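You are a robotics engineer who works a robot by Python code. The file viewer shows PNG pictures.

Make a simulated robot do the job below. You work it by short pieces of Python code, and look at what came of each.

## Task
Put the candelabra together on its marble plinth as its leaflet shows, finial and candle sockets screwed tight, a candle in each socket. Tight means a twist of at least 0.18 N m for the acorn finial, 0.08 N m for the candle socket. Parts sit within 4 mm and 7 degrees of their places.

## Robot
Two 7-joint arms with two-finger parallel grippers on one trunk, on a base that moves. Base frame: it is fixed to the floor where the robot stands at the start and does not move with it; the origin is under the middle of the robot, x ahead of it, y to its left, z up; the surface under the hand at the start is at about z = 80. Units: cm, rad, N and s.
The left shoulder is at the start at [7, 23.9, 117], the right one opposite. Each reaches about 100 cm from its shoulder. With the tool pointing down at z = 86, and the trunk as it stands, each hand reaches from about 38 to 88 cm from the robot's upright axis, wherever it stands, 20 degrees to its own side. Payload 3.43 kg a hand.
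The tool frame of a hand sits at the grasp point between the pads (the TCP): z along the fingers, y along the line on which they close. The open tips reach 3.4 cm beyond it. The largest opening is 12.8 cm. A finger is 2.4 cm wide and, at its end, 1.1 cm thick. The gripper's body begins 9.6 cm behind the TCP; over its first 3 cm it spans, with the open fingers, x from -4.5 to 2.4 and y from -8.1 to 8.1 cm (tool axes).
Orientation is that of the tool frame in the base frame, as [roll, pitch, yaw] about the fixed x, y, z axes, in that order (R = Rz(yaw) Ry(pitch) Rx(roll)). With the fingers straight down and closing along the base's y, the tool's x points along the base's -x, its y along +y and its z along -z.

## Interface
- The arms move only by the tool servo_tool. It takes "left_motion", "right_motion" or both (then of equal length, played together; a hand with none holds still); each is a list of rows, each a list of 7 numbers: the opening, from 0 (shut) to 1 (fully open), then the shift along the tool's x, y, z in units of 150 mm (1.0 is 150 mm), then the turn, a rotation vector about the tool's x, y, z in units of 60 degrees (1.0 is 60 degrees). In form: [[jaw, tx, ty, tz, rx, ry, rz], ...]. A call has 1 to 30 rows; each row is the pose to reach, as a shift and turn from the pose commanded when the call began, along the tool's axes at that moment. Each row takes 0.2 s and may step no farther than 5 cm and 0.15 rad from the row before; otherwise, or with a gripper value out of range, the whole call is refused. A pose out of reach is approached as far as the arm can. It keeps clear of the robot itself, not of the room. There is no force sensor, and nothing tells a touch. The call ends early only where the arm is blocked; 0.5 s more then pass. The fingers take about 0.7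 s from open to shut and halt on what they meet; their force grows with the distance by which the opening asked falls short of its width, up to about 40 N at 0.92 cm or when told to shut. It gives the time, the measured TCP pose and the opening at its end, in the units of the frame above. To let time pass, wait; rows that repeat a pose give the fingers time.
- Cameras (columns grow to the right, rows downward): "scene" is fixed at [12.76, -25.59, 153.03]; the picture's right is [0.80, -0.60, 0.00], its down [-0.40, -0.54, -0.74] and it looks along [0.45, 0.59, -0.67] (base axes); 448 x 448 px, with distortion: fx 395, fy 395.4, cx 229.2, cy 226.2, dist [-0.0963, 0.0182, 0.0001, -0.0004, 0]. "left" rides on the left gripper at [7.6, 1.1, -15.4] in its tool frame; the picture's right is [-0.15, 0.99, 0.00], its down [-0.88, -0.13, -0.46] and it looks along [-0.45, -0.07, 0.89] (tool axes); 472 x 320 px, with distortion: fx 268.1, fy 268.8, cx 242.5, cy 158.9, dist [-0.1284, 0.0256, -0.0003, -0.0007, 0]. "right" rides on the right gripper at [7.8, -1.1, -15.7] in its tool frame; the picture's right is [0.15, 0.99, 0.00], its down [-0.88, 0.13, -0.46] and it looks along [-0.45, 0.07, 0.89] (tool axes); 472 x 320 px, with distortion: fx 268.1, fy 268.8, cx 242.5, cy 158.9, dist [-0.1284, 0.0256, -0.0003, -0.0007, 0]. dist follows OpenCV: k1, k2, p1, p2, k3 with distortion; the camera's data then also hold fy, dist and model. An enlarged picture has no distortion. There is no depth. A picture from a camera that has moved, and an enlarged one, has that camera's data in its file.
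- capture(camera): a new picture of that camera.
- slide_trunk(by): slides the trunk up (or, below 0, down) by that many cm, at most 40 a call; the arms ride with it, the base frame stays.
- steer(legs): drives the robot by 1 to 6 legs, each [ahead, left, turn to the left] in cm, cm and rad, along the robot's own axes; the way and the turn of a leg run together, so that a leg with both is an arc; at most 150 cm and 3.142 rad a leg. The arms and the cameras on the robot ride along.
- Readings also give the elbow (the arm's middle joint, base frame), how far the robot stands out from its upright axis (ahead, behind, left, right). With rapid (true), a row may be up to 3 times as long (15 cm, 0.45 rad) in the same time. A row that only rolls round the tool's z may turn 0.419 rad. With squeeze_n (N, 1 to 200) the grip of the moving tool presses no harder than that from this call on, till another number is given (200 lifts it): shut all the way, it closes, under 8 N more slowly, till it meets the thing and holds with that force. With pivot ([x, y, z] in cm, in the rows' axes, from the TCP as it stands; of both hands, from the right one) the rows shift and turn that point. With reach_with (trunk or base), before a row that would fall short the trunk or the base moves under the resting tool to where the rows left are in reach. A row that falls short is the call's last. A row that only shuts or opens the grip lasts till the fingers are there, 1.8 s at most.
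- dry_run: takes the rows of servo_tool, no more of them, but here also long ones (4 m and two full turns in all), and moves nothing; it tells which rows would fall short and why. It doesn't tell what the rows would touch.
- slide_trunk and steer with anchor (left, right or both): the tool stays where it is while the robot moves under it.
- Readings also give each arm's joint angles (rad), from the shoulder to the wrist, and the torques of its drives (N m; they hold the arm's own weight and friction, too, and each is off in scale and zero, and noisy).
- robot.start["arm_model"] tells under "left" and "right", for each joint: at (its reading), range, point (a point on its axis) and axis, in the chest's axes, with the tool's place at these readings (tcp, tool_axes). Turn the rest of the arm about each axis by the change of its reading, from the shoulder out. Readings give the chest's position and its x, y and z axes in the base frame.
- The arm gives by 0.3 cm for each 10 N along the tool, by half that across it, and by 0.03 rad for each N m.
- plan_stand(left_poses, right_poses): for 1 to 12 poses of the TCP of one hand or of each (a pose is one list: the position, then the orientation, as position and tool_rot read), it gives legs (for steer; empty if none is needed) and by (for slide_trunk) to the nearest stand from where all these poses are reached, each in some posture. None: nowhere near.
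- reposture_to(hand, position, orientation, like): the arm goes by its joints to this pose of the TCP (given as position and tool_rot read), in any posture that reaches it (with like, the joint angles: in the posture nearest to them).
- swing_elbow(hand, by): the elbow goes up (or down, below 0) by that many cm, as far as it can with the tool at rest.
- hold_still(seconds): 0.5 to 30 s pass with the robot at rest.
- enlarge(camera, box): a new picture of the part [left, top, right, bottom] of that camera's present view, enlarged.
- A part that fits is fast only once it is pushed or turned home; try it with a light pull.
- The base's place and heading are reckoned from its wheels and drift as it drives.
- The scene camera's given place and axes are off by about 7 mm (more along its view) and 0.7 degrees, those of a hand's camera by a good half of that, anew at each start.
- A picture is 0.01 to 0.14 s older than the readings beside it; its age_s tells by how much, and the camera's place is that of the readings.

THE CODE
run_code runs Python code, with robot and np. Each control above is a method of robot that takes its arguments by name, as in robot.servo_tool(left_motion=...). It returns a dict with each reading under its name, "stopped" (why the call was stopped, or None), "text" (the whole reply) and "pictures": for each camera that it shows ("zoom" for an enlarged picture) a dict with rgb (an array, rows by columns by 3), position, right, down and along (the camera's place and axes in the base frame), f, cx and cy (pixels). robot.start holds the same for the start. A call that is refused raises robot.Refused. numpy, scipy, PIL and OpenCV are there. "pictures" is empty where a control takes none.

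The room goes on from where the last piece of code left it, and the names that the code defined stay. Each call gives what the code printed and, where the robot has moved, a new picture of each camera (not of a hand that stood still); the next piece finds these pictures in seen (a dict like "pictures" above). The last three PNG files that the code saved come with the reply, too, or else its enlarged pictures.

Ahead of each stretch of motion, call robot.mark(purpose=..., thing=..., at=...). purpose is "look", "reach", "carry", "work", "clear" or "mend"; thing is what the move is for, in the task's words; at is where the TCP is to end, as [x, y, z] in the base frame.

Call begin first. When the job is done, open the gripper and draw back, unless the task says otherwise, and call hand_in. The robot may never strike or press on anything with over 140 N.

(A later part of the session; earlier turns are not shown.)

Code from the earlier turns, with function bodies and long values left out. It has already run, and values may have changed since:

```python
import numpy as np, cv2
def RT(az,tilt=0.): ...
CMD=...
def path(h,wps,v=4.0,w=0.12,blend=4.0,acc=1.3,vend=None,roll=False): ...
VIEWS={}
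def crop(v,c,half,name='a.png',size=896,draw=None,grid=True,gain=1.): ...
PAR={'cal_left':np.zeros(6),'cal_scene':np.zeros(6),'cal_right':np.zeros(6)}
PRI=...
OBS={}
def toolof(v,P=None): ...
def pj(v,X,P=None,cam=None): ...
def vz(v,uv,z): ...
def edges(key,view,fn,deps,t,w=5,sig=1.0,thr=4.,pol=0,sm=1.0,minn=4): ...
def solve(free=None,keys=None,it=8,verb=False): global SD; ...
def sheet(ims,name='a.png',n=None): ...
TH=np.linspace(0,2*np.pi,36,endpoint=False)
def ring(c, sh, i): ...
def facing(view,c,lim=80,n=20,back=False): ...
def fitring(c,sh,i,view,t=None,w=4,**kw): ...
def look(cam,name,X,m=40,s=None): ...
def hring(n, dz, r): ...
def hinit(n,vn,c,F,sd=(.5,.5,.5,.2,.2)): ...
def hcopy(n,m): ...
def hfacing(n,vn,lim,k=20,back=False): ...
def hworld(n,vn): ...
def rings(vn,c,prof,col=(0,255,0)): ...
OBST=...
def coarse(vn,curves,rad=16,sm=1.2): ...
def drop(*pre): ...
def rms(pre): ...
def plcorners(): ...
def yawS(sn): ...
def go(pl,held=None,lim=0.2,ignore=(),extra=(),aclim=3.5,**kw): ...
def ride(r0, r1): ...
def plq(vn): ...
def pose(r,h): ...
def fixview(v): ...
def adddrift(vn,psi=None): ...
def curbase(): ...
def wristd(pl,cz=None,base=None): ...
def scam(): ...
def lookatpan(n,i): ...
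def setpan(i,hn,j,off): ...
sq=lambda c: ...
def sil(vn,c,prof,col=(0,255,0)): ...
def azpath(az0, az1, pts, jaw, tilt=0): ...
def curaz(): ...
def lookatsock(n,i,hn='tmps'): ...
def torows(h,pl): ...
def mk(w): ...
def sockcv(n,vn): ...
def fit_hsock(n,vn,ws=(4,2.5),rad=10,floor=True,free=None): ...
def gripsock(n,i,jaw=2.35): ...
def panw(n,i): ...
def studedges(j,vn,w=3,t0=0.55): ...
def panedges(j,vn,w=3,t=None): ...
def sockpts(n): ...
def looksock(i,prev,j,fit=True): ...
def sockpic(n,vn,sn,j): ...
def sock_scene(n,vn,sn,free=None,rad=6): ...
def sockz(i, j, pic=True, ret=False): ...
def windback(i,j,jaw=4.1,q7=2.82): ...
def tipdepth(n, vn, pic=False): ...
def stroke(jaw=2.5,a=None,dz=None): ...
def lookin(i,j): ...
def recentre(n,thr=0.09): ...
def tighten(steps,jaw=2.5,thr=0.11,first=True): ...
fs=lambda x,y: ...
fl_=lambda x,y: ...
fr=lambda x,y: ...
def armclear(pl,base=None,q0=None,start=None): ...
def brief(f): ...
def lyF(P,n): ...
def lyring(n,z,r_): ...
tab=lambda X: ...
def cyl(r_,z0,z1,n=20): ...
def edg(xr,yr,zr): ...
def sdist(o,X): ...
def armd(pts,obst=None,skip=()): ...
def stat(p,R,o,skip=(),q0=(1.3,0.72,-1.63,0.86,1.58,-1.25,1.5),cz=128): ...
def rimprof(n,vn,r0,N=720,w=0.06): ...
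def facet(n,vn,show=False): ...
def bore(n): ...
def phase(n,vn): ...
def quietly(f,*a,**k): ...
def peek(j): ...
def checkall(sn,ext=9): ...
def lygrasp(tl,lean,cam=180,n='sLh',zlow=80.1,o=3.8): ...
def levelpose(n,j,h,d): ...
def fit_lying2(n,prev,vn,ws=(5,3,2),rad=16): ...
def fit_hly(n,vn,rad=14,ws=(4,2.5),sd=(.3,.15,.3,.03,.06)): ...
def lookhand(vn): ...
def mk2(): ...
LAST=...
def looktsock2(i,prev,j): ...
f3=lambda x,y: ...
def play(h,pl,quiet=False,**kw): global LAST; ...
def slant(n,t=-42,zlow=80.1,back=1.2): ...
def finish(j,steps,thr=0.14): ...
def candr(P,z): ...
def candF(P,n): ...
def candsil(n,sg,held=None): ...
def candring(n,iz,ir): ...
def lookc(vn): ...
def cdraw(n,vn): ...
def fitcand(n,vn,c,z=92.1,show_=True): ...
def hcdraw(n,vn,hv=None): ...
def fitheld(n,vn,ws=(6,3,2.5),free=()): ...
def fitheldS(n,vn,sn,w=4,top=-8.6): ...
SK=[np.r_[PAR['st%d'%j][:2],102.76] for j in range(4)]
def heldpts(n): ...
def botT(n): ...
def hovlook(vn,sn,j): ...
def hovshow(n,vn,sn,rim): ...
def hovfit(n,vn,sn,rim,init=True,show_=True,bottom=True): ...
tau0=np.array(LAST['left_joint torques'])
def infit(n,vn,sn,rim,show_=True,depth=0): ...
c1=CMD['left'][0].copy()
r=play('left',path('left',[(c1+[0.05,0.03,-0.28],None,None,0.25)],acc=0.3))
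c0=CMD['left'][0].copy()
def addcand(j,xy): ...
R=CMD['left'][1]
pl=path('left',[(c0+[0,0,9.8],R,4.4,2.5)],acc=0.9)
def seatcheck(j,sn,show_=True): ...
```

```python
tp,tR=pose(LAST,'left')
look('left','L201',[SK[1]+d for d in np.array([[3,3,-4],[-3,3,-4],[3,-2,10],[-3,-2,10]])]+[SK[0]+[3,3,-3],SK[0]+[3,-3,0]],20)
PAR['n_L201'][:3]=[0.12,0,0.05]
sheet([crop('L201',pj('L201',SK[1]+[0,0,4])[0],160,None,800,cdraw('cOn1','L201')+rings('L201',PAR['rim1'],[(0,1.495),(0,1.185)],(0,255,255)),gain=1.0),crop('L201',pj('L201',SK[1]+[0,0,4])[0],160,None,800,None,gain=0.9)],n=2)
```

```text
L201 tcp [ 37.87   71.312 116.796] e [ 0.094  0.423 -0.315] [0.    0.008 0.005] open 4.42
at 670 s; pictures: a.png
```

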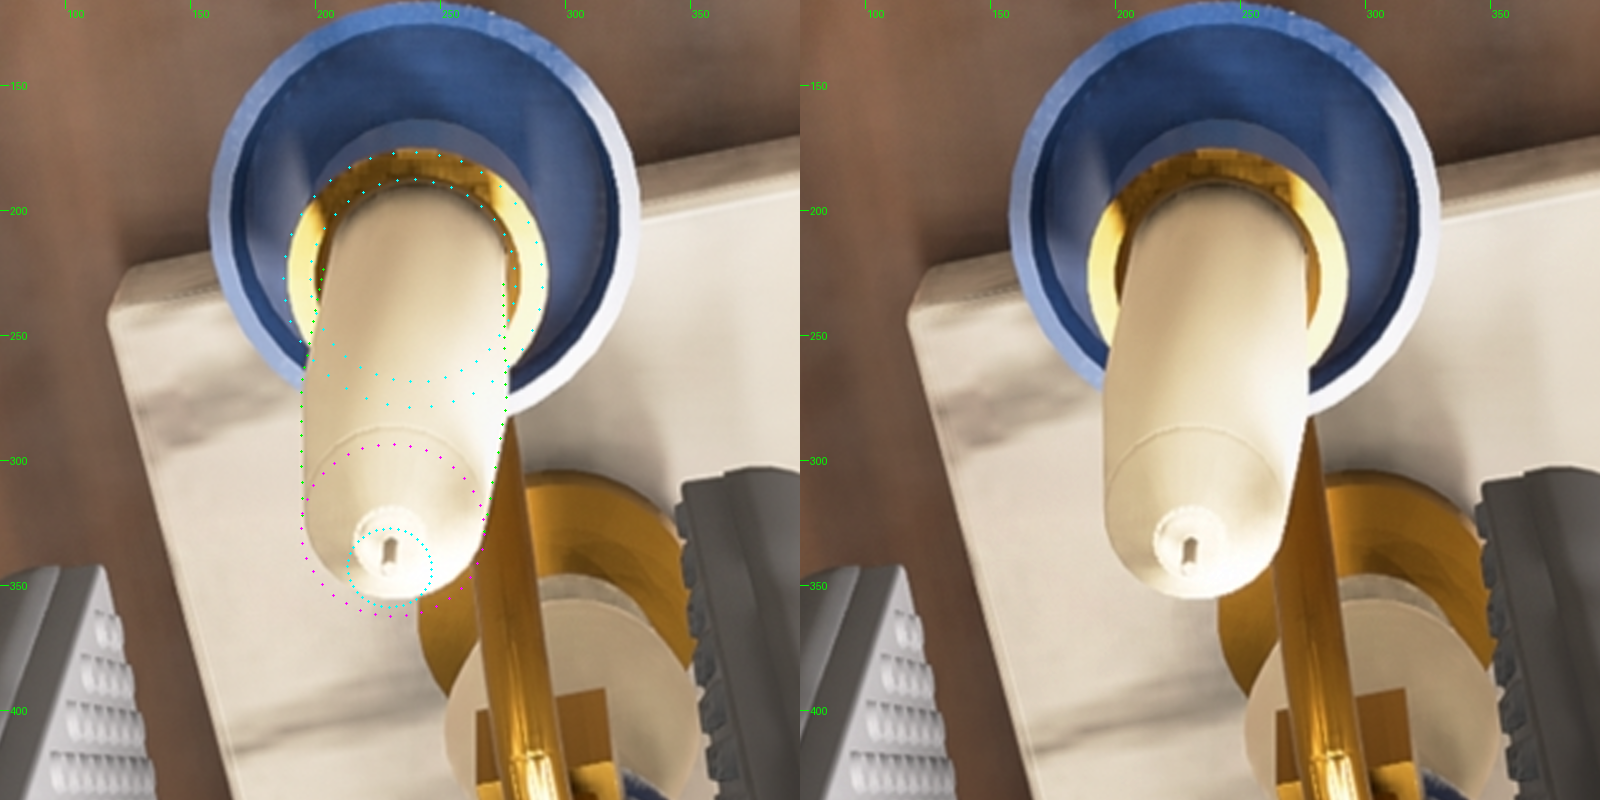

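```python
def seatfit(j,vn,sn,show_=True):
    n='cOn%d'%j;rim='rim%d'%j
    PRI[n]=(PAR[n].copy(),np.array([.4,.4,.5,.04,.04]));PRI['n_'+vn]=(np.zeros(6),np.array([.25,.25,.1,.003,.003,.003]))
    PRI[rim]=(PAR[rim].copy(),np.array([.1,.1,.03]));drop(n+'_')
    # start from the shoulder ring in both views
    sh=coarse(vn,[(candring(n,3,2),TH)],12);u1=pj(vn,PAR[n][:3]+[0,0,-0.876])[0]+sh
    PAR[n][:2]=vz(vn,u1,PAR[n][2]-0.876)[:2]
    d=(PAR[n][:2]-PAR[rim][:2])/9;PAR[n][3:]=[-d[1],d[0]]
    for w in (5,3,2.5):
        for v_ in (vn,sn):
            for sg in (-1,1):edges(n+'_s%d'%sg,v_,candsil(n,sg),[n,'candS'],np.linspace(-8.3,-1.3,20),w=min(w,3))
            edges(n+'_sf',v_,candring(n,3,2),[n,'candS'],facing(v_,PAR[n],70,14),w=w)
        edges(n+'_sh',vn,candring(n,3,2),[n,'candS'],facing(vn,PAR[n],90,18,back=True),w=w)
        edges(n+'_t',sn,candring(n,None,4),[n,'candS'],facing(sn,PAR[n],60,8,back=True),w=w,sig=2.)
        fitring(rim,'sockS',0,vn,t=facing(vn,PAR[rim],100,22),w=min(w,3))
        fitring(rim,'sockS',0,sn,t=np.r_[facing(sn,PAR[rim],25,5)+np.pi/2,facing(sn,PAR[rim],25,5)-np.pi/2],w=min(w,3))
        fitring(rim,'sockS',1,sn,t=facing(sn,PAR[rim],70,14),w=min(w,3))
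        solve([n,'n_'+vn,rim],[k for k in OBS if k[0].startswith(n+'_') or (k[0].startswith(rim+'.') and k[1] in (vn,sn))])
    ax=candF(PAR,n)[:,2];bt=PAR[n][:3]+ax*PAR['candB'][0]
    print(n,PAR[n].round(3),'rim',PAR[rim].round(3),'bottom-rim',(bt-PAR[rim]).round(3),'lean deg',np.degrees(np.arccos(ax[2])).round(2),rms(n+'_'),PAR['n_'+vn].round(3))
    if show_:
        pr=[(0,1.495),(0,1.185)]
        sheet([crop(vn,pj(vn,SK[j]+[0,0,4])[0],160,None,700,cdraw(n,vn)+rings(vn,PAR[rim],pr,(0,255,255)),gain=0.9),crop(sn,pj(sn,SK[j]+[0,0,4])[0],150,None,700,cdraw(n,sn)+rings(sn,PAR[rim],pr,(0,255,255)),gain=1.0)],n=2)
PAR['cOn1'][2]=111.8
seatfit(1,'L201','S201')
```

```text
cOn1 [ 37.69   71.569 111.785  -0.02   -0.003] rim [ 37.732  71.394 102.761] bottom-rim [-0.006 -0.046 -2.021] lean deg 1.16 (123, np.float64(0.5)) [ 0.076 -0.01   0.095 -0.    -0.     0.   ]
at 670 s; pictures: a.png
```

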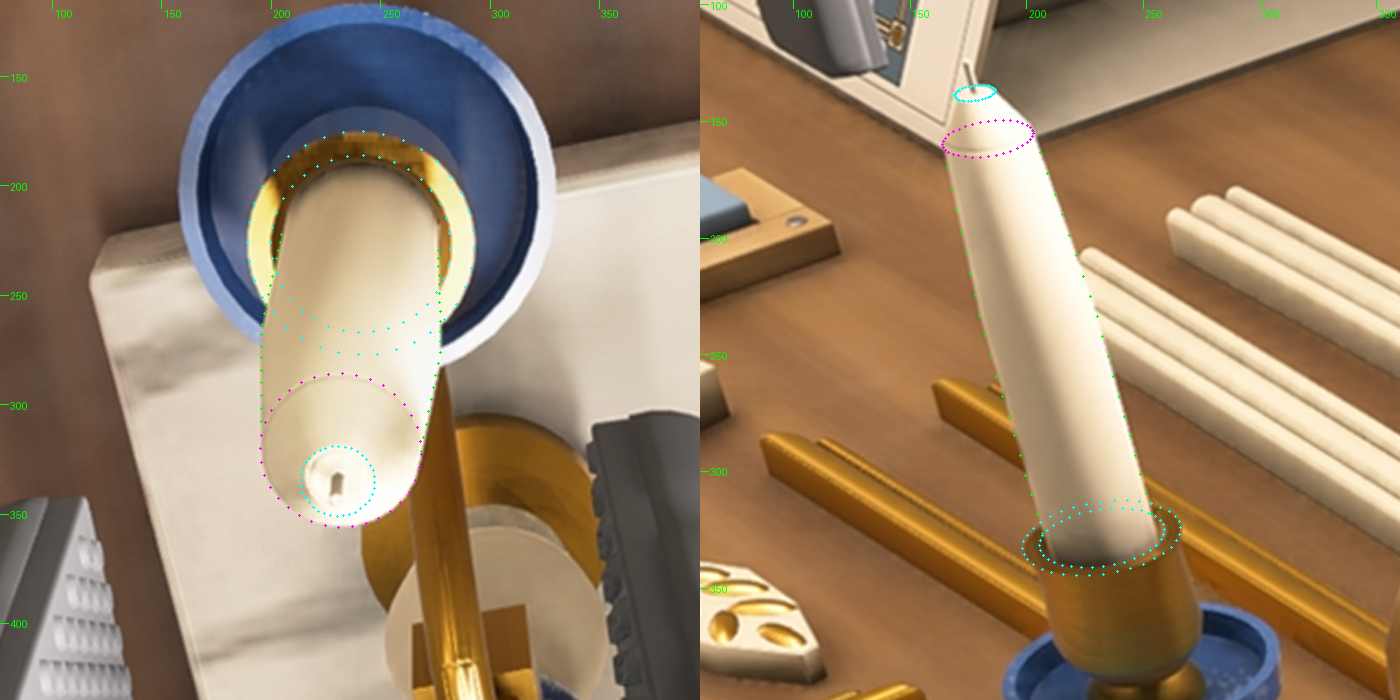

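```python
addcand(1,PAR['cOn1'][:2]-[0,0.08])
def reachcand(i,vn,mid):
    tgt=np.r_[PAR['cd%d'%i][:2]+[-0.05,-0.2],88.52]
    robot.mark(purpose='reach',thing='candle',at=[float(tgt[0]),float(tgt[1]),88.4])
    R=RT(280)
    pl=path('left',[(np.array(m,float),R,4.4,4.5) for m in mid]+[(np.array([tgt[0]-0.5,tgt[1]+0.5,103.5]),R,4.4,4.5),(tgt+[0,0,9],R,4.4,3),(tgt+[0,0,2],R,4.2,2.0),(tgt,R,3.8,1.2)],blend=5,acc=1.0)
    print(len(pl));wristd(pl)
    if go(pl,lim=0.6):
        lookc(vn);fitcand('ca%d'%i,vn,PAR['cd%d'%i],z=92.13)
        ax=candF(PAR,'ca%d'%i)[:,2];tp,tR=toolof(VIEWS[vn]);print('at grip, tool axes',(tR.T@(PAR['ca%d'%i][:3]-5.5*ax-tp)).round(3))
reachcand(1,'L202',[(48,56,116.5)])
```

```text
26
clearance {'cand1': (0.63, 25), 'wick1': (1.65, 25), 'rackC': (1.62, 25)}
arm clearance (13.7, 'sockOn3') 25 elbow zmin 120.0 end [ 49.5  36.4 120. ] q end [ 1.    0.69 -1.21  1.13  1.19 -1.37 -0.71] err 0.02
26 rows: every row is in reach
left t 676.6 pos [76.498 18.047 88.4  ] err [-0.138  0.192 -0.12 ] rot err [0.002 0.005 0.005] open 3.8 stopped None
   q [1.004, 0.709, -1.222, 1.18, 1.194, -1.377, -0.674] tau [24.47, 9.06, 9.31, 0.33, -0.28, -0.31, 0.06] elbow [49.94, 37.1, 120.37] chest [0.66, 0.23, 137.49]
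L202 tcp [76.495 17.957 88.407] e [-0.141  0.101 -0.113] [0.003 0.005 0.005] open 3.8
ca1 [76.73  17.869 92.186  0.011  0.001] (68, np.float64(0.54)) cand-tcp [ 0.235 -0.088  3.779]
at grip, tool axes [-0.074  0.231  1.719]
at 677 s; pictures: scene, left, a.png
```

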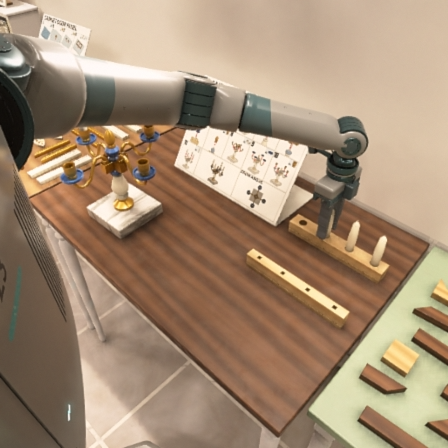

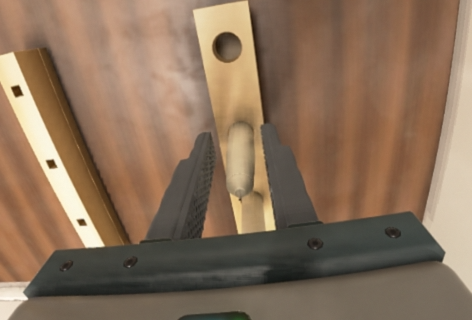

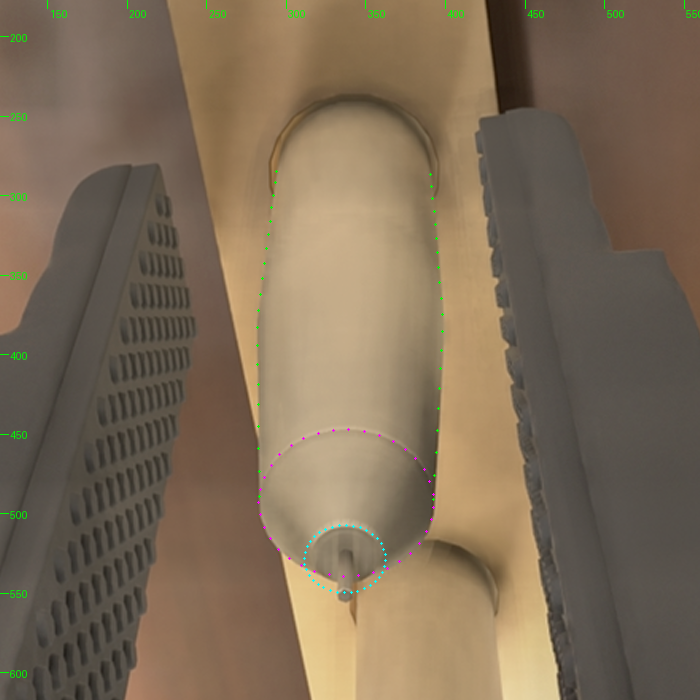

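```python
def closecand(i,vn0,vn):
    ax=candF(PAR,'ca%d'%i)[:,2];tp,tR=toolof(VIEWS[vn0]);d=tR.T@(PAR['ca%d'%i][:3]-5.5*ax-tp)
    sh=np.array([0.8*(d[0]+0.05) if abs(d[0]+0.05)>0.15 else 0,0.9*(d[1]+0.03) if abs(d[1]+0.03)>0.05 else 0,0])
    c0,R=CMD['left'][:2];c=c0+R@sh;print('shift',R@sh)
    play('left',[(c,R,3.2),(c,R,2.6)]+[(c,R,1.45)]*3)
    lookc(vn);tp,tR=toolof(VIEWS[vn]);n='hc'+vn[1:]
    hinit(n,vn,np.r_[tp[:2],PAR['ca%d'%i][2]-0.03],np.eye(3),sd=(.3,.1,.1,.02,.01));PAR[n][:2]=[0.05,-0.03]
    sh=coarse(vn,[(hring(n,('candS',3),('candS',2)),TH)],18);z=(hworld(n,vn)[0][2]-0.876)
    X=vz(vn,pj(vn,hworld(n,vn)[0]+[0,0,-0.876])[0]+sh,z);PAR[n][:2]=(tR.T@(X-tp))[:2];PRI[n]=(PAR[n].copy(),PRI[n][1])
    for w in (4,3):
        edges(n+'_sh',vn,hring(n,('candS',3),('candS',2)),[n,'candS'],hfacing(n,vn,100,20,back=True),w=w)
        edges(n+'_sf',vn,hring(n,('candS',3),('candS',2)),[n,'candS'],hfacing(n,vn,70,14),w=w)
        solve([n],[k for k in OBS if k[0].startswith(n+'_')])
    print(n,PAR[n].round(3),rms(n+'_'),'bottom',(R@botT(n)).round(3))
    sheet([crop(vn,pj(vn,tp+[0,0,-2])[0],220,None,700,hcdraw(n,vn),gain=1.2)],n=1)
closecand(1,'L202','L203')
```

```text
shift [0.231 0.041 0.   ]
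left t 678.1 pos [76.708 18.06  88.48 ] err [-0.16   0.163 -0.04 ] rot err [-0.003 -0.001  0.006] open 1.92 stopped None
   q [1.002, 0.71, -1.218, 1.176, 1.194, -1.372, -0.677] tau [24.35, 9.69, 9.53, 0.64, -0.37, -0.28, 0.05] elbow [49.94, 37.1, 120.37] chest [0.66, 0.23, 137.49]
L203 tcp [76.615 18.064 88.452] e [-0.253  0.167 -0.068] [-0.003 -0.     0.006] open 1.92
hc203 [-0.13  -0.063 -3.78  -0.01  -0.   ] (34, np.float64(0.44)) bottom [-0.042 -0.225 -7.267]
at 678 s; pictures: scene, left, a.png
```

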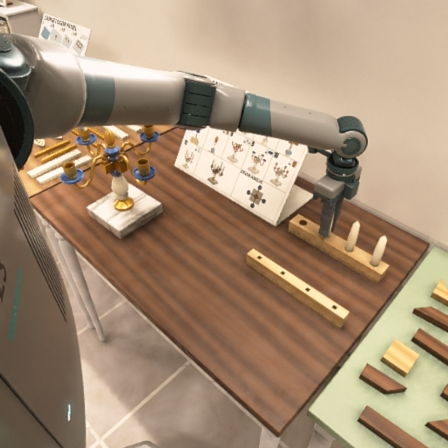

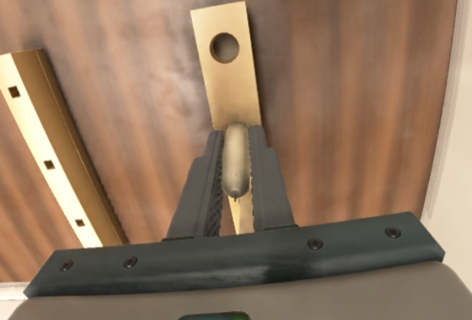

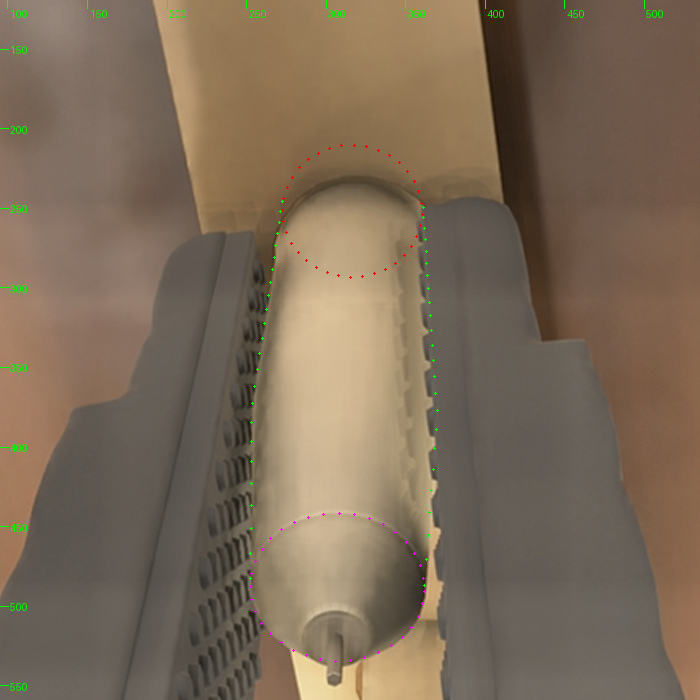

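```python
def carrycand(i,j,n0,mids,vn,sn,comp=(-0.03,-0.3,0.0)):
    R=RT(280);rim='rim%d'%j;b=R@np.r_[PAR[n0][:2],PAR[n0][2]-PAR['candB'][0]]
    hov=PAR[rim]+[0,0,1.0]-b+comp
    robot.mark(purpose='carry',thing='candle',at=[float(hov[0]),float(hov[1]),107.8])
    for k in ('cand%d'%i,'wick%d'%i):OBST.pop(k,None)
    c0=CMD['left'][0].copy();last=np.array(mids[-1],float);d=(last-hov)[:2];d/=np.linalg.norm(d)
    pl=path('left',[(c0+[0,0,3.0],R,None,1.2),(c0+[0,0,8.0],R,None,2.2),(c0+[-1.5,1.0,14.0],R,None,2.8)]+[(np.array(m,float),R,None,4) for m in mids]+[(hov+np.r_[2.3*d,2.5],R,None,3.5),(hov,R,None,1.0)],blend=5,acc=0.6)
    print(len(pl),hov);wristd(pl);print(np.array([p[0] for p in pl[:8]])-c0)
    if go(pl,heldpts(n0),lim=0.7,ignore=('rackC',)):
        hovlook(vn,sn,j);n='hc'+vn[1:];hcopy(n,n0);PAR[n][3:]=0;PRI[n]=(PAR[n].copy(),np.array([.3,.1,.1,.03,.02]))
        return hovfit(n,vn,sn,rim)
PAR['hc203'][3:]=0
res=carrycand(1,0,'hc203',[(62,44,113.5)],'L204','S204')
```

```text
28 [ 52.182  62.072 111.029]
[[ 0.     0.     0.287]
 [ 0.     0.     1.148]
 [ 0.     0.     2.322]
 [ 0.     0.     3.549]
 [ 0.     0.     5.258]
 [-0.085  0.057  7.374]
 [-0.421  0.281  9.62 ]
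 [-1.081  0.79  12.144]]
clearance {'table': (1.24, 0), 'rackC': (-1.63, 0), 'sockOn0': (0.96, 27)}
arm clearance (13.8, 'sockOn3') 0 elbow zmin 120.1 end [ 19.4  63.3 142.9] q end [ 1.01  1.84 -1.28  1.68  1.69 -1.31 -1.26] err 0.02
28 rows: every row is in reach
left t 684.8 pos [ 52.254  62.45  111.03 ] err [0.072 0.378 0.001] rot err [0.001 0.003 0.004] open 1.92 stopped None
   q [0.99, 1.848, -1.255, 1.688, 1.696, -1.311, -1.258] tau [4.13, 17.01, 11.38, -3.24, -0.37, -0.37, 0.05] elbow [19.5, 63.35, 142.97] chest [0.46, 0.42, 137.42]
L204 tcp [ 52.221  62.379 111.042] e [0.039 0.307 0.013] [0.    0.004 0.004] open 1.92
hc204 [-0.096 -0.045 -3.852  0.003 -0.002] (53, np.float64(0.42)) [-11.048   1.02 ]
shift [ 0. -3.] [ 0.002 -0.076  0.     0.     0.     0.   ]
hc204 [-0.088 -0.044 -3.865  0.002 -0.001] noise [ 0.037 -0.038  0.002 -0.    -0.001  0.   ] rim [ 52.217  62.295 102.764] (83, np.float64(0.44)) (98, np.float64(0.55))
bottom-rim [0.007 0.007 1.097] axis [ 0.002 -0.005  1.   ]
at 685 s; pictures: scene, left, a.png
```

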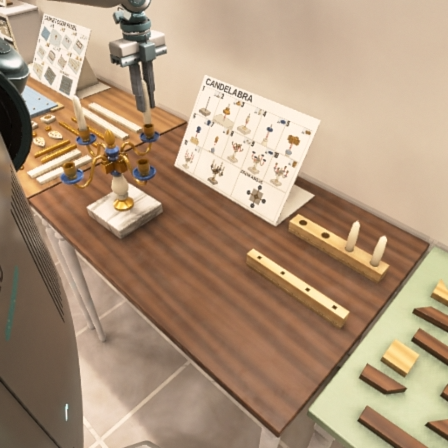

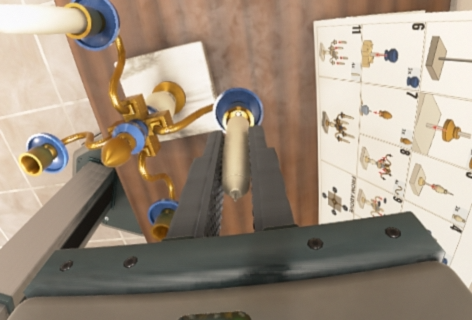

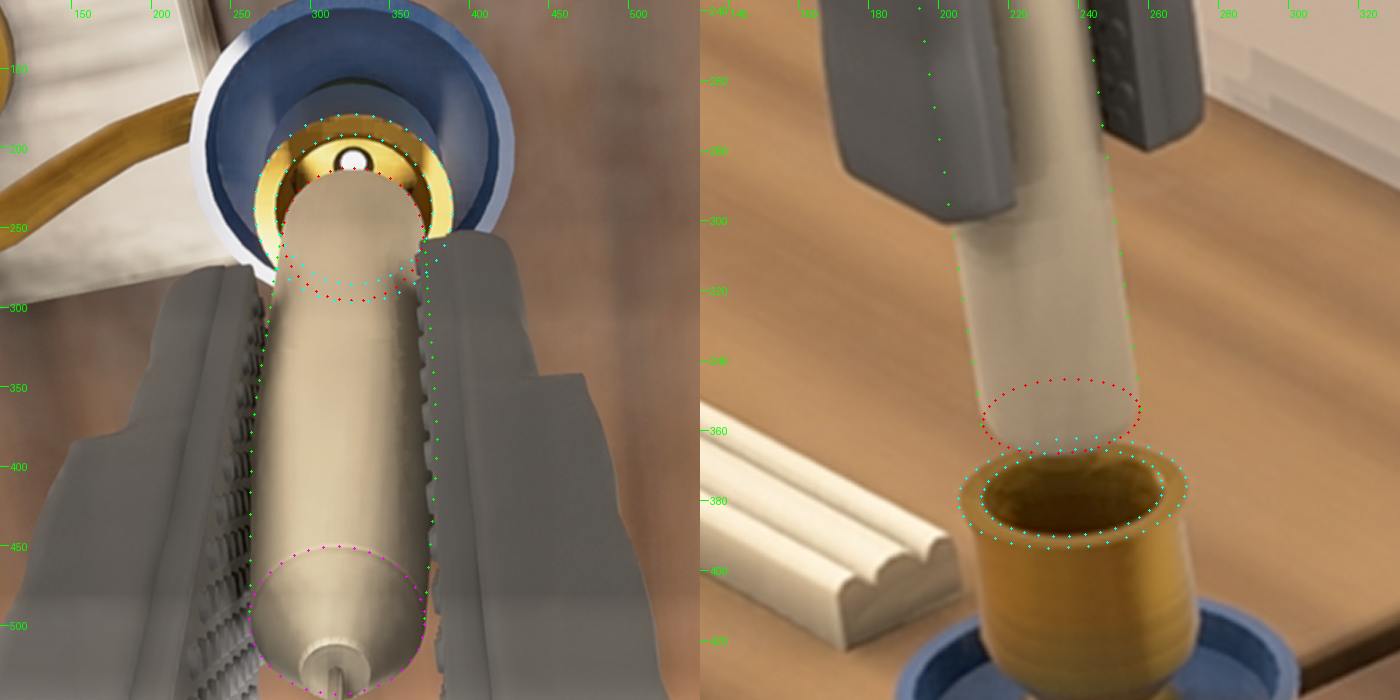

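```python
def seatcand(j,off,n0,vn,sn):
    e0=pose(LAST,'left')[0]-CMD['left'][0]
    o=off.copy();o[:2]=np.where(abs(o[:2])>0.04,0.8*o[:2],0)
    c0=CMD['left'][0].copy();d=np.r_[-o[:2],0]
    wp=([(c0+d+[0,0,-0.35],None,None,0.35)] if abs(d).max()>0 else [])+[(c0+d+[0,0,-off[2]-0.6],None,None,0.55)]
    r=play('left',path('left',wp,acc=0.3,blend=0.1))
    e1=pose(LAST,'left')[0]-CMD['left'][0];print('z err change',round(e1[2]-e0[2],3))
    if e1[2]-e0[2]>0.2 or r['stopped']:
        print('caught?');hovlook(vn,sn,j);return None
    c0=CMD['left'][0].copy();tau0=np.array(LAST['left_joint torques'])
    robot.mark(purpose='work',thing='candle',at=[float(c0[0]),float(c0[1]),float(c0[2]-1.5)])
    r=play('left',path('left',[(c0+[0,0,-1.2],None,None,0.5),(c0+[0,0,-1.85],None,None,0.3)],acc=0.3))
    print('dtau',np.array(r['left_joint torques'])-tau0,'z err change',round((pose(LAST,'left')[0]-CMD['left'][0])[2]-e1[2],3))
    hovlook(vn,sn,j);n='hc'+vn[1:];rim='rim%d'%j
    hcopy(n,n0);PAR['n_'+vn]=PAR['n_L'+n0[2:]].copy();PRI[n]=(PAR[n].copy(),np.array([.1,.05,.1,.01,.005]))
    PAR[rim+'free']=PAR[rim].copy();PRI[rim]=(PAR[rim]+[0,0,-0.05],np.array([.15,.1,.1]))
    return infit(n,vn,sn,rim,depth=2.1)
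res2=seatcand(0,res[0],'hc204','L205','S205')
```

```text
left t 686.2 pos [ 52.155  62.379 109.2  ] err [-0.027  0.307 -0.132] rot err [0.001 0.001 0.004] open 1.92 stopped None
   q [0.976, 1.841, -1.292, 1.686, 1.693, -1.258, -1.257] tau [3.17, 17.86, 10.24, -3.0, -0.28, -0.41, 0.08] elbow [20.03, 63.31, 142.75] chest [0.48, 0.42, 137.42]
z err change -0.133
left t 687.6 pos [ 52.346  62.291 107.78 ] err [0.164 0.219 0.298] rot err [ 0.001 -0.001  0.004] open 1.92 stopped None
   q [0.963, 1.831, -1.319, 1.684, 1.686, -1.216, -1.253] tau [0.97, 16.16, 7.53, -2.66, -0.01, -0.99, 0.07] elbow [20.82, 63.34, 142.86] chest [0.46, 0.37, 137.43]
dtau [-2.2  -1.7  -2.71  0.34  0.27 -0.58 -0.01] z err change 0.43
L205 tcp [ 52.269  62.297 107.718] e [0.087 0.226 0.236] [ 0.002 -0.001  0.005] open 1.92
shift [ 8. -2.]
hc205 [-0.068 -0.041 -3.899  0.008 -0.   ] noise [-0.067 -0.05   0.039 -0.    -0.    -0.   ] rim [ 52.26   62.288 102.669] (38, np.float64(0.36))
bottom-rim [-0.079  0.021 -2.06 ] axis [-0.001 -0.013  1.   ]
at 688 s; pictures: scene, left, a.png
```

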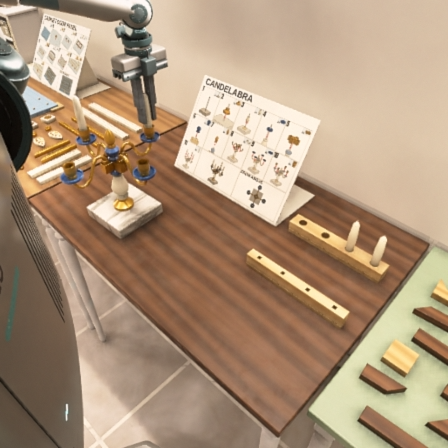

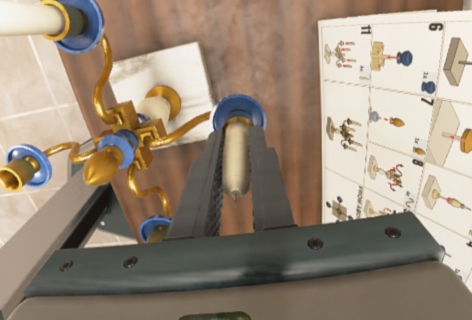

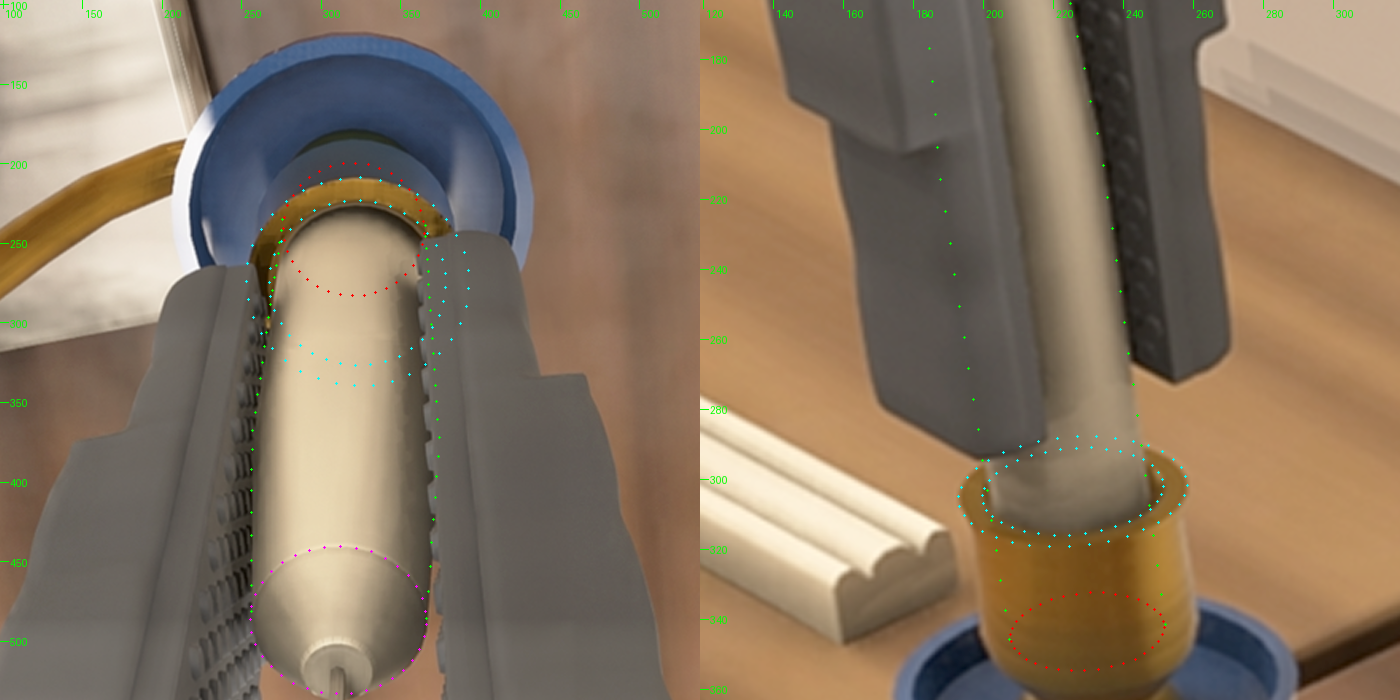

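```python
c1=CMD['left'][0].copy();tau1=np.array(LAST['left_joint torques'])
r=play('left',path('left',[(c1+[-0.08,0,-0.45],None,None,0.25)],acc=0.3))
print(np.array(r['left_joint torques'])-tau1)
hovlook('L206','S206',0)
hcopy('hc206','hc205');PAR['n_L206']=PAR['n_L205'].copy();PRI['hc206']=(PAR['hc206'].copy(),np.array([.1,.05,.15,.01,.005]))
PRI['rim0']=(PAR['rim0']+[0,0,-0.05],np.array([.15,.1,.15]))
infit('hc206','L206','S206','rim0',depth=2.1)
print(VIEWS['L206']['tp'],toolof(VIEWS['L206'])[0],toolof(VIEWS['L205'])[0])
look('scene','S206b',list(plcorners()),20);print('plinth px',np.round(yawS('S206b'),1).tolist())
```

```text
left t 688.5 pos [ 52.285  62.33  107.57 ] err [0.183 0.258 0.538] rot err [ 0.004 -0.005  0.003] open 1.92 stopped None
   q [0.962, 1.829, -1.321, 1.682, 1.682, -1.208, -1.251] tau [-0.62, 15.12, 4.26, -1.54, 0.34, -1.44, 0.06] elbow [20.65, 63.51, 142.62] chest [0.49, 0.42, 137.45]
[-1.59 -1.04 -3.27  1.12  0.35 -0.45 -0.01]
L206 tcp [ 52.198  62.295 107.542] e [0.096 0.223 0.51 ] [ 0.004 -0.005  0.005] open 1.92
shift [-2. -3.]
hc206 [-0.062 -0.036 -3.914  0.01   0.   ] noise [ 0.059 -0.096  0.026 -0.    -0.    -0.   ] rim [ 52.34   62.274 102.547] (37, np.float64(0.35))
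bottom-rim [-0.078  0.029 -2.111] axis [-0.004 -0.017  1.   ]
[ 52.198  62.295 107.542] [ 52.257  62.199 107.568] [ 52.201  62.248 107.757]
plinth px [[0.0, 0.10000000149011612], [-0.10000000149011612, 0.20000000298023224], [-0.0, 0.0]]
at 689 s; pictures: scene, a.png
```

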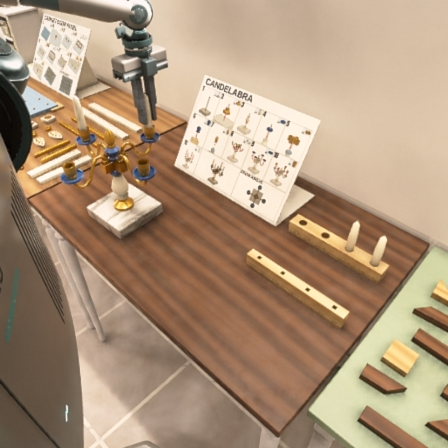

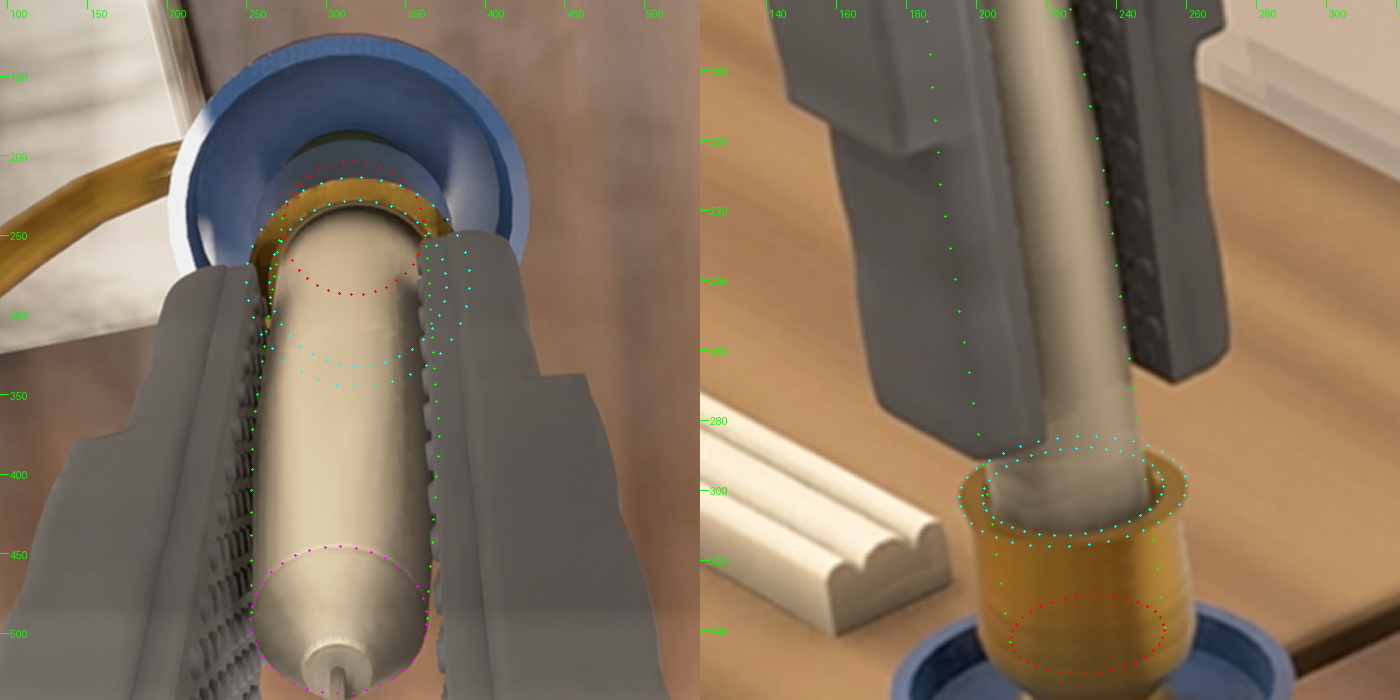

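```python
r=play('left',path('left',[(c1+[0,0,0.85],None,None,0.35)],acc=0.3))
print(np.array(r['left_joint torques'])-tau1)
hovlook('L207','S207',0)
hcopy('hc207','hc206');PAR['n_L207']=PAR['n_L204'].copy();PRI['hc207']=(PAR['hc207'].copy(),np.array([.1,.05,.15,.01,.005]))
PAR['rim0']=PAR['rim0free'].copy();PRI['rim0']=(PAR['rim0'].copy(),np.array([.15,.1,.15]))
infit('hc207','L207','S207','rim0',depth=1.9)
print(VIEWS['L207']['tp'],toolof(VIEWS['L207'])[0],PAR['rim0free'])
```

```text
left t 689.9 pos [ 52.246  62.26  108.21 ] err [ 0.064  0.188 -0.122] rot err [0.001 0.003 0.004] open 1.92 stopped None
   q [0.962, 1.833, -1.306, 1.682, 1.691, -1.232, -1.257] tau [4.17, 18.72, 10.64, -3.42, -0.23, -0.49, 0.01] elbow [20.23, 63.23, 142.57] chest [0.38, 0.46, 137.41]
[ 3.2   2.56  3.11 -0.76 -0.22  0.5  -0.06]
L207 tcp [ 52.138  62.308 108.199] e [-0.044  0.236 -0.133] [0.001 0.003 0.004] open 1.92
shift [0. 1.]
hc207 [-0.066 -0.042 -3.9    0.01  -0.002] noise [ 0.034 -0.007  0.008  0.     0.    -0.   ] rim [ 52.203  62.307 102.778] (37, np.float64(0.5))
bottom-rim [-0.062  0.069 -1.717] axis [ 0.001 -0.013  1.   ]
[ 52.138  62.308 108.199] [ 52.172  62.302 108.207] [ 52.217  62.295 102.764]
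at 690 s; pictures: scene, left, a.png
```

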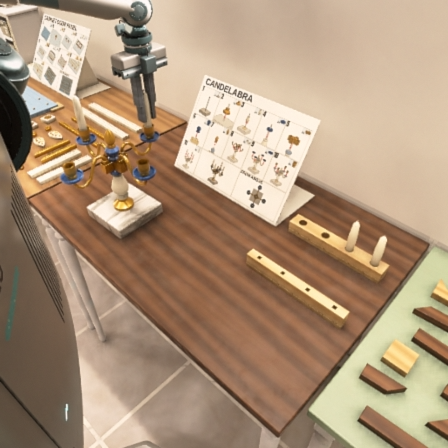

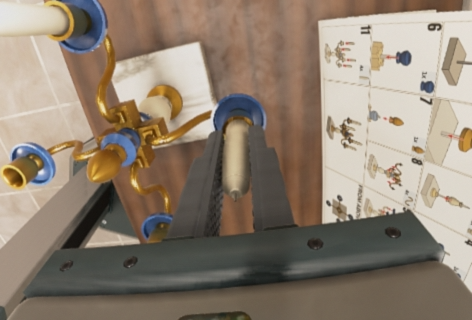

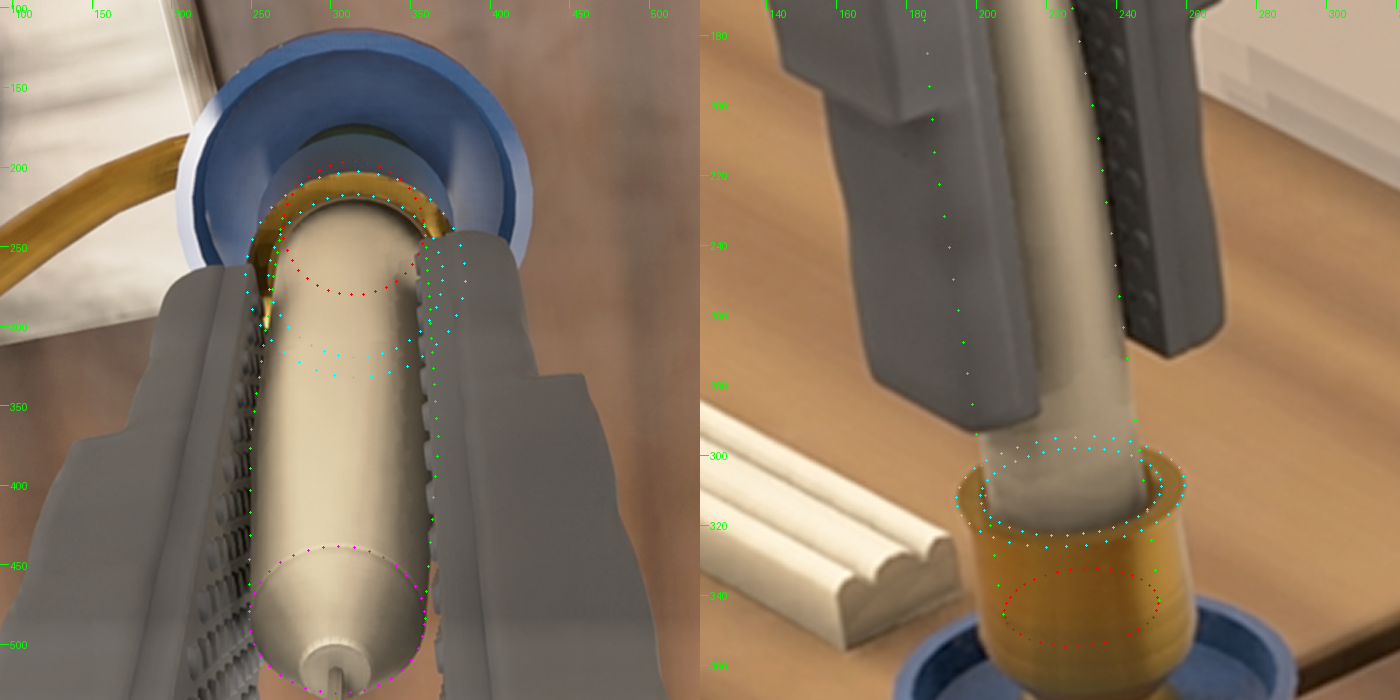

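```python
c0=CMD['left'][0].copy();R=CMD['left'][1]
robot.mark(purpose='carry',thing='candle',at=[float(c0[0]),float(c0[1]),float(c0[2]-0.5)])
play('left',path('left',[(c0+[0.03,-0.03,-0.5],None,None,0.25)],acc=0.3))
def release(j,vn,sn,unload=0.0,up=9.6):
    c0=CMD['left'][0].copy();R=CMD['left'][1];tp=pose(LAST,'left')[0]
    addcand(j,c0[:2]+PAR['rim%d'%j][:2]-tp[:2])
    robot.mark(purpose='clear',thing='candle',at=[float(c0[0]),float(c0[1]),float(c0[2]+up+unload)])
    c=c0+[0,0,unload]
    play('left',([(c,R,1.45)] if unload else [])+[(c,R,3.0),(c,R,4.4)],quiet=True)
    go(path('left',[(c+[0,0,up],R,4.4,2.5)],acc=0.9),lim=0.5)
    seatcheck(j,sn)
    look('left',vn,[SK[j]+d for d in np.array([[3,3,-4],[-3,3,-4],[3,-2,10],[-3,-2,10]])],20)
    PAR['cOn%d'%j][2]=111.78
    af=facing(vn,PAR['rim%d'%j],100,22);rim='rim%d'%j
    sh=coarse(vn,[(ring(rim,'sockS',0),af),(ring(rim,'sockS',1),af)],9)
    X=vz(vn,pj(vn,PAR[rim])[0]+sh,PAR[rim][2]);PAR['n_'+vn][:2]+=(PAR[rim]-X)[:2]
    seatfit(j,vn,sn);addcand(j,(PAR['cOn%d'%j][:2]+PAR[rim][:2])/2)
PAR['rim0']=PAR['rim0free'].copy()
release(0,'L208','S208')
```

```text
left t 690.9 pos [ 52.135  62.368 107.72 ] err [-0.077  0.326 -0.112] rot err [0.    0.005 0.004] open 1.92 stopped None
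   q [0.96, 1.829, -1.312, 1.679, 1.689, -1.225, -1.255] tau [3.16, 17.36, 10.47, -3.54, -0.4, -0.28, 0.04] elbow [20.58, 63.27, 142.81] chest [0.38, 0.47, 137.42]
clearance {'sockOn0': (1.93, 0), 'candOn0': (1.08, 2), 'candTop0': (1.16, 4)}
arm clearance (14.3, 'wickOn0') 0 elbow zmin 142.5 end [ 18.5  63.4 143.7] q end [ 1.01  1.86 -1.11  1.68  1.71 -1.48 -1.26] err 0.01
7 rows: every row is in reach
left t 693.9 pos [ 52.245  62.38  117.21 ] err [ 0.033  0.338 -0.222] rot err [-0.002  0.006  0.004] open 4.39 stopped None
   q [1.016, 1.869, -1.112, 1.684, 1.719, -1.484, -1.26] tau [2.95, 15.92, 11.1, -3.68, -0.27, -0.36, 0.01] elbow [18.75, 63.39, 143.74] chest [0.41, 0.59, 137.4]
L208 tcp [ 52.235  62.319 117.254] e [ 0.023  0.277 -0.178] [-0.001  0.008  0.004] open 4.39
cOn0 [ 52.417  62.319 111.866  -0.006   0.022] rim [ 52.223  62.261 102.746] bottom-rim [-0.049 -0.005 -1.924] lean deg 1.3 (129, np.float64(0.49)) [ 0.08  -0.102  0.141 -0.001  0.001  0.   ]
at 694 s; pictures: scene, left, a.png
```

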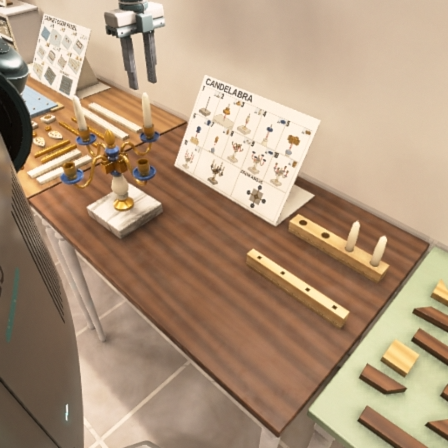

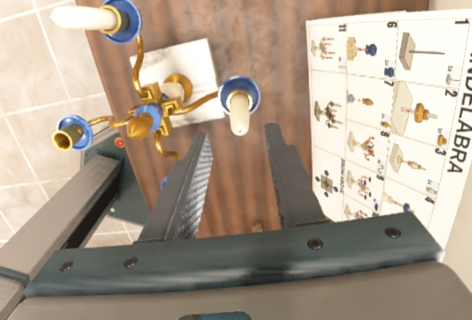

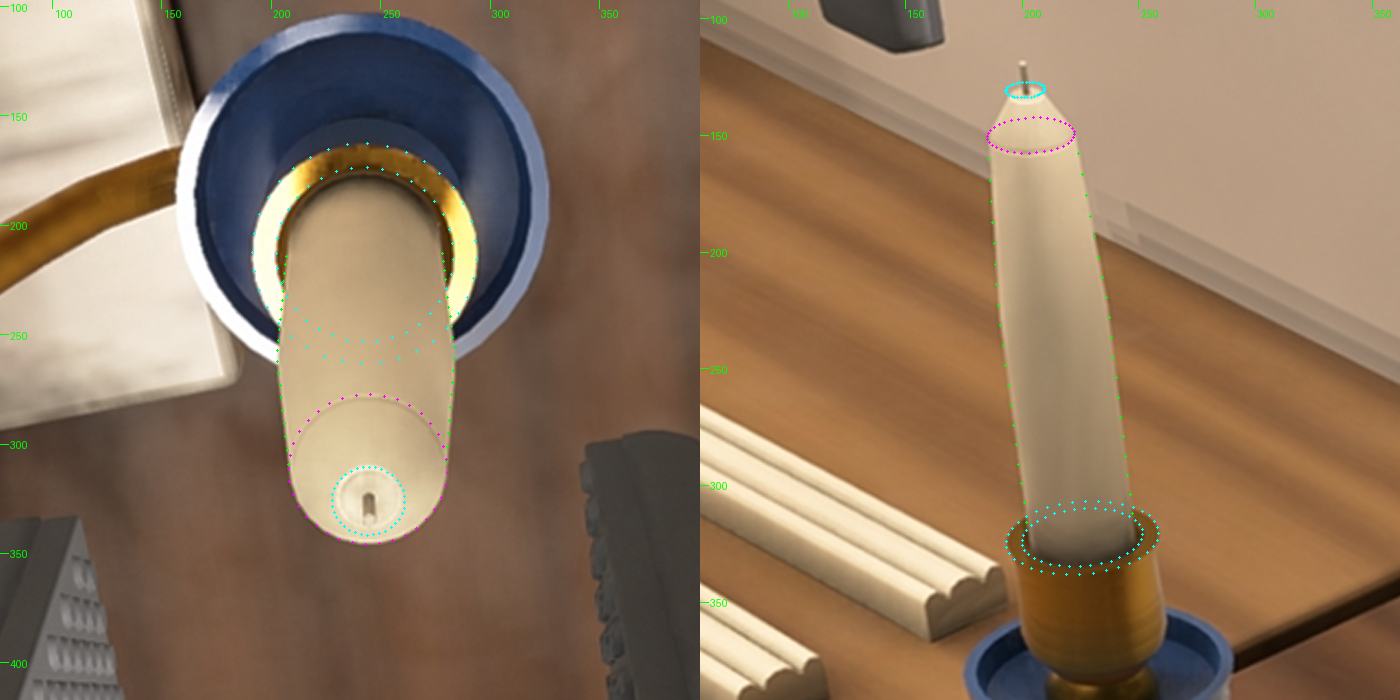

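```python
def reachcand(i,vn,mid,comp=(-0.05,-0.2)):
    tgt=np.r_[PAR['cd%d'%i][:2]+comp,88.52]
    robot.mark(purpose='reach',thing='candle',at=[float(tgt[0]),float(tgt[1]),88.4])
    R=RT(280)
    pl=path('left',[(np.array(m,float),R,4.4,4.5) for m in mid]+[(np.array([tgt[0]-0.5,tgt[1]+0.8,103.0]),R,4.4,4.5),(tgt+[0,0,9],R,4.4,3),(tgt+[0,0,2],R,4.2,2.0),(tgt,R,3.8,1.2)],blend=5,acc=1.0)
    print(len(pl));wristd(pl)
    if go(pl,lim=0.5):
        lookc(vn);fitcand('ca%d'%i,vn,PAR['cd%d'%i],z=92.15)
        ax=candF(PAR,'ca%d'%i)[:,2];tp,tR=toolof(VIEWS[vn]);print('at grip, tool axes',(tR.T@(PAR['ca%d'%i][:3]-5.5*ax-tp)).round(3))
reachcand(2,'L209',[(56,54.5,117.0)],comp=(0.13,-0.2))
```

```text
24
clearance {'cand2': (0.74, 23), 'wick2': (1.76, 23), 'rackC': (1.62, 23)}
arm clearance (14.2, 'wick2') 23 elbow zmin 118.9 end [ 51.1  30.2 118.9] q end [ 1.03  0.53 -1.18  1.01  1.13 -1.41 -0.69] err 0.02
24 rows: every row is in reach
left t 700.0 pos [78.144 10.937 88.39 ] err [ 0.067 -0.025 -0.13 ] rot err [ 0.002 -0.001  0.004] open 3.84 stopped None
   q [1.031, 0.56, -1.197, 1.066, 1.141, -1.408, -0.649] tau [26.82, 6.35, 9.09, 0.7, -0.22, -0.22, 0.0] elbow [51.35, 30.57, 118.96] chest [0.65, 0.26, 137.46]
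L209 tcp [78.051 10.926 88.397] e [-0.026 -0.036 -0.123] [ 0.002 -0.     0.005] open 3.84
ca2 [77.992 11.002 92.179  0.011 -0.001] (67, np.float64(0.36)) cand-tcp [-0.059  0.076  3.783]
at grip, tool axes [ 0.14  -0.028  1.717]
at 700 s; pictures: scene, left, a.png
```

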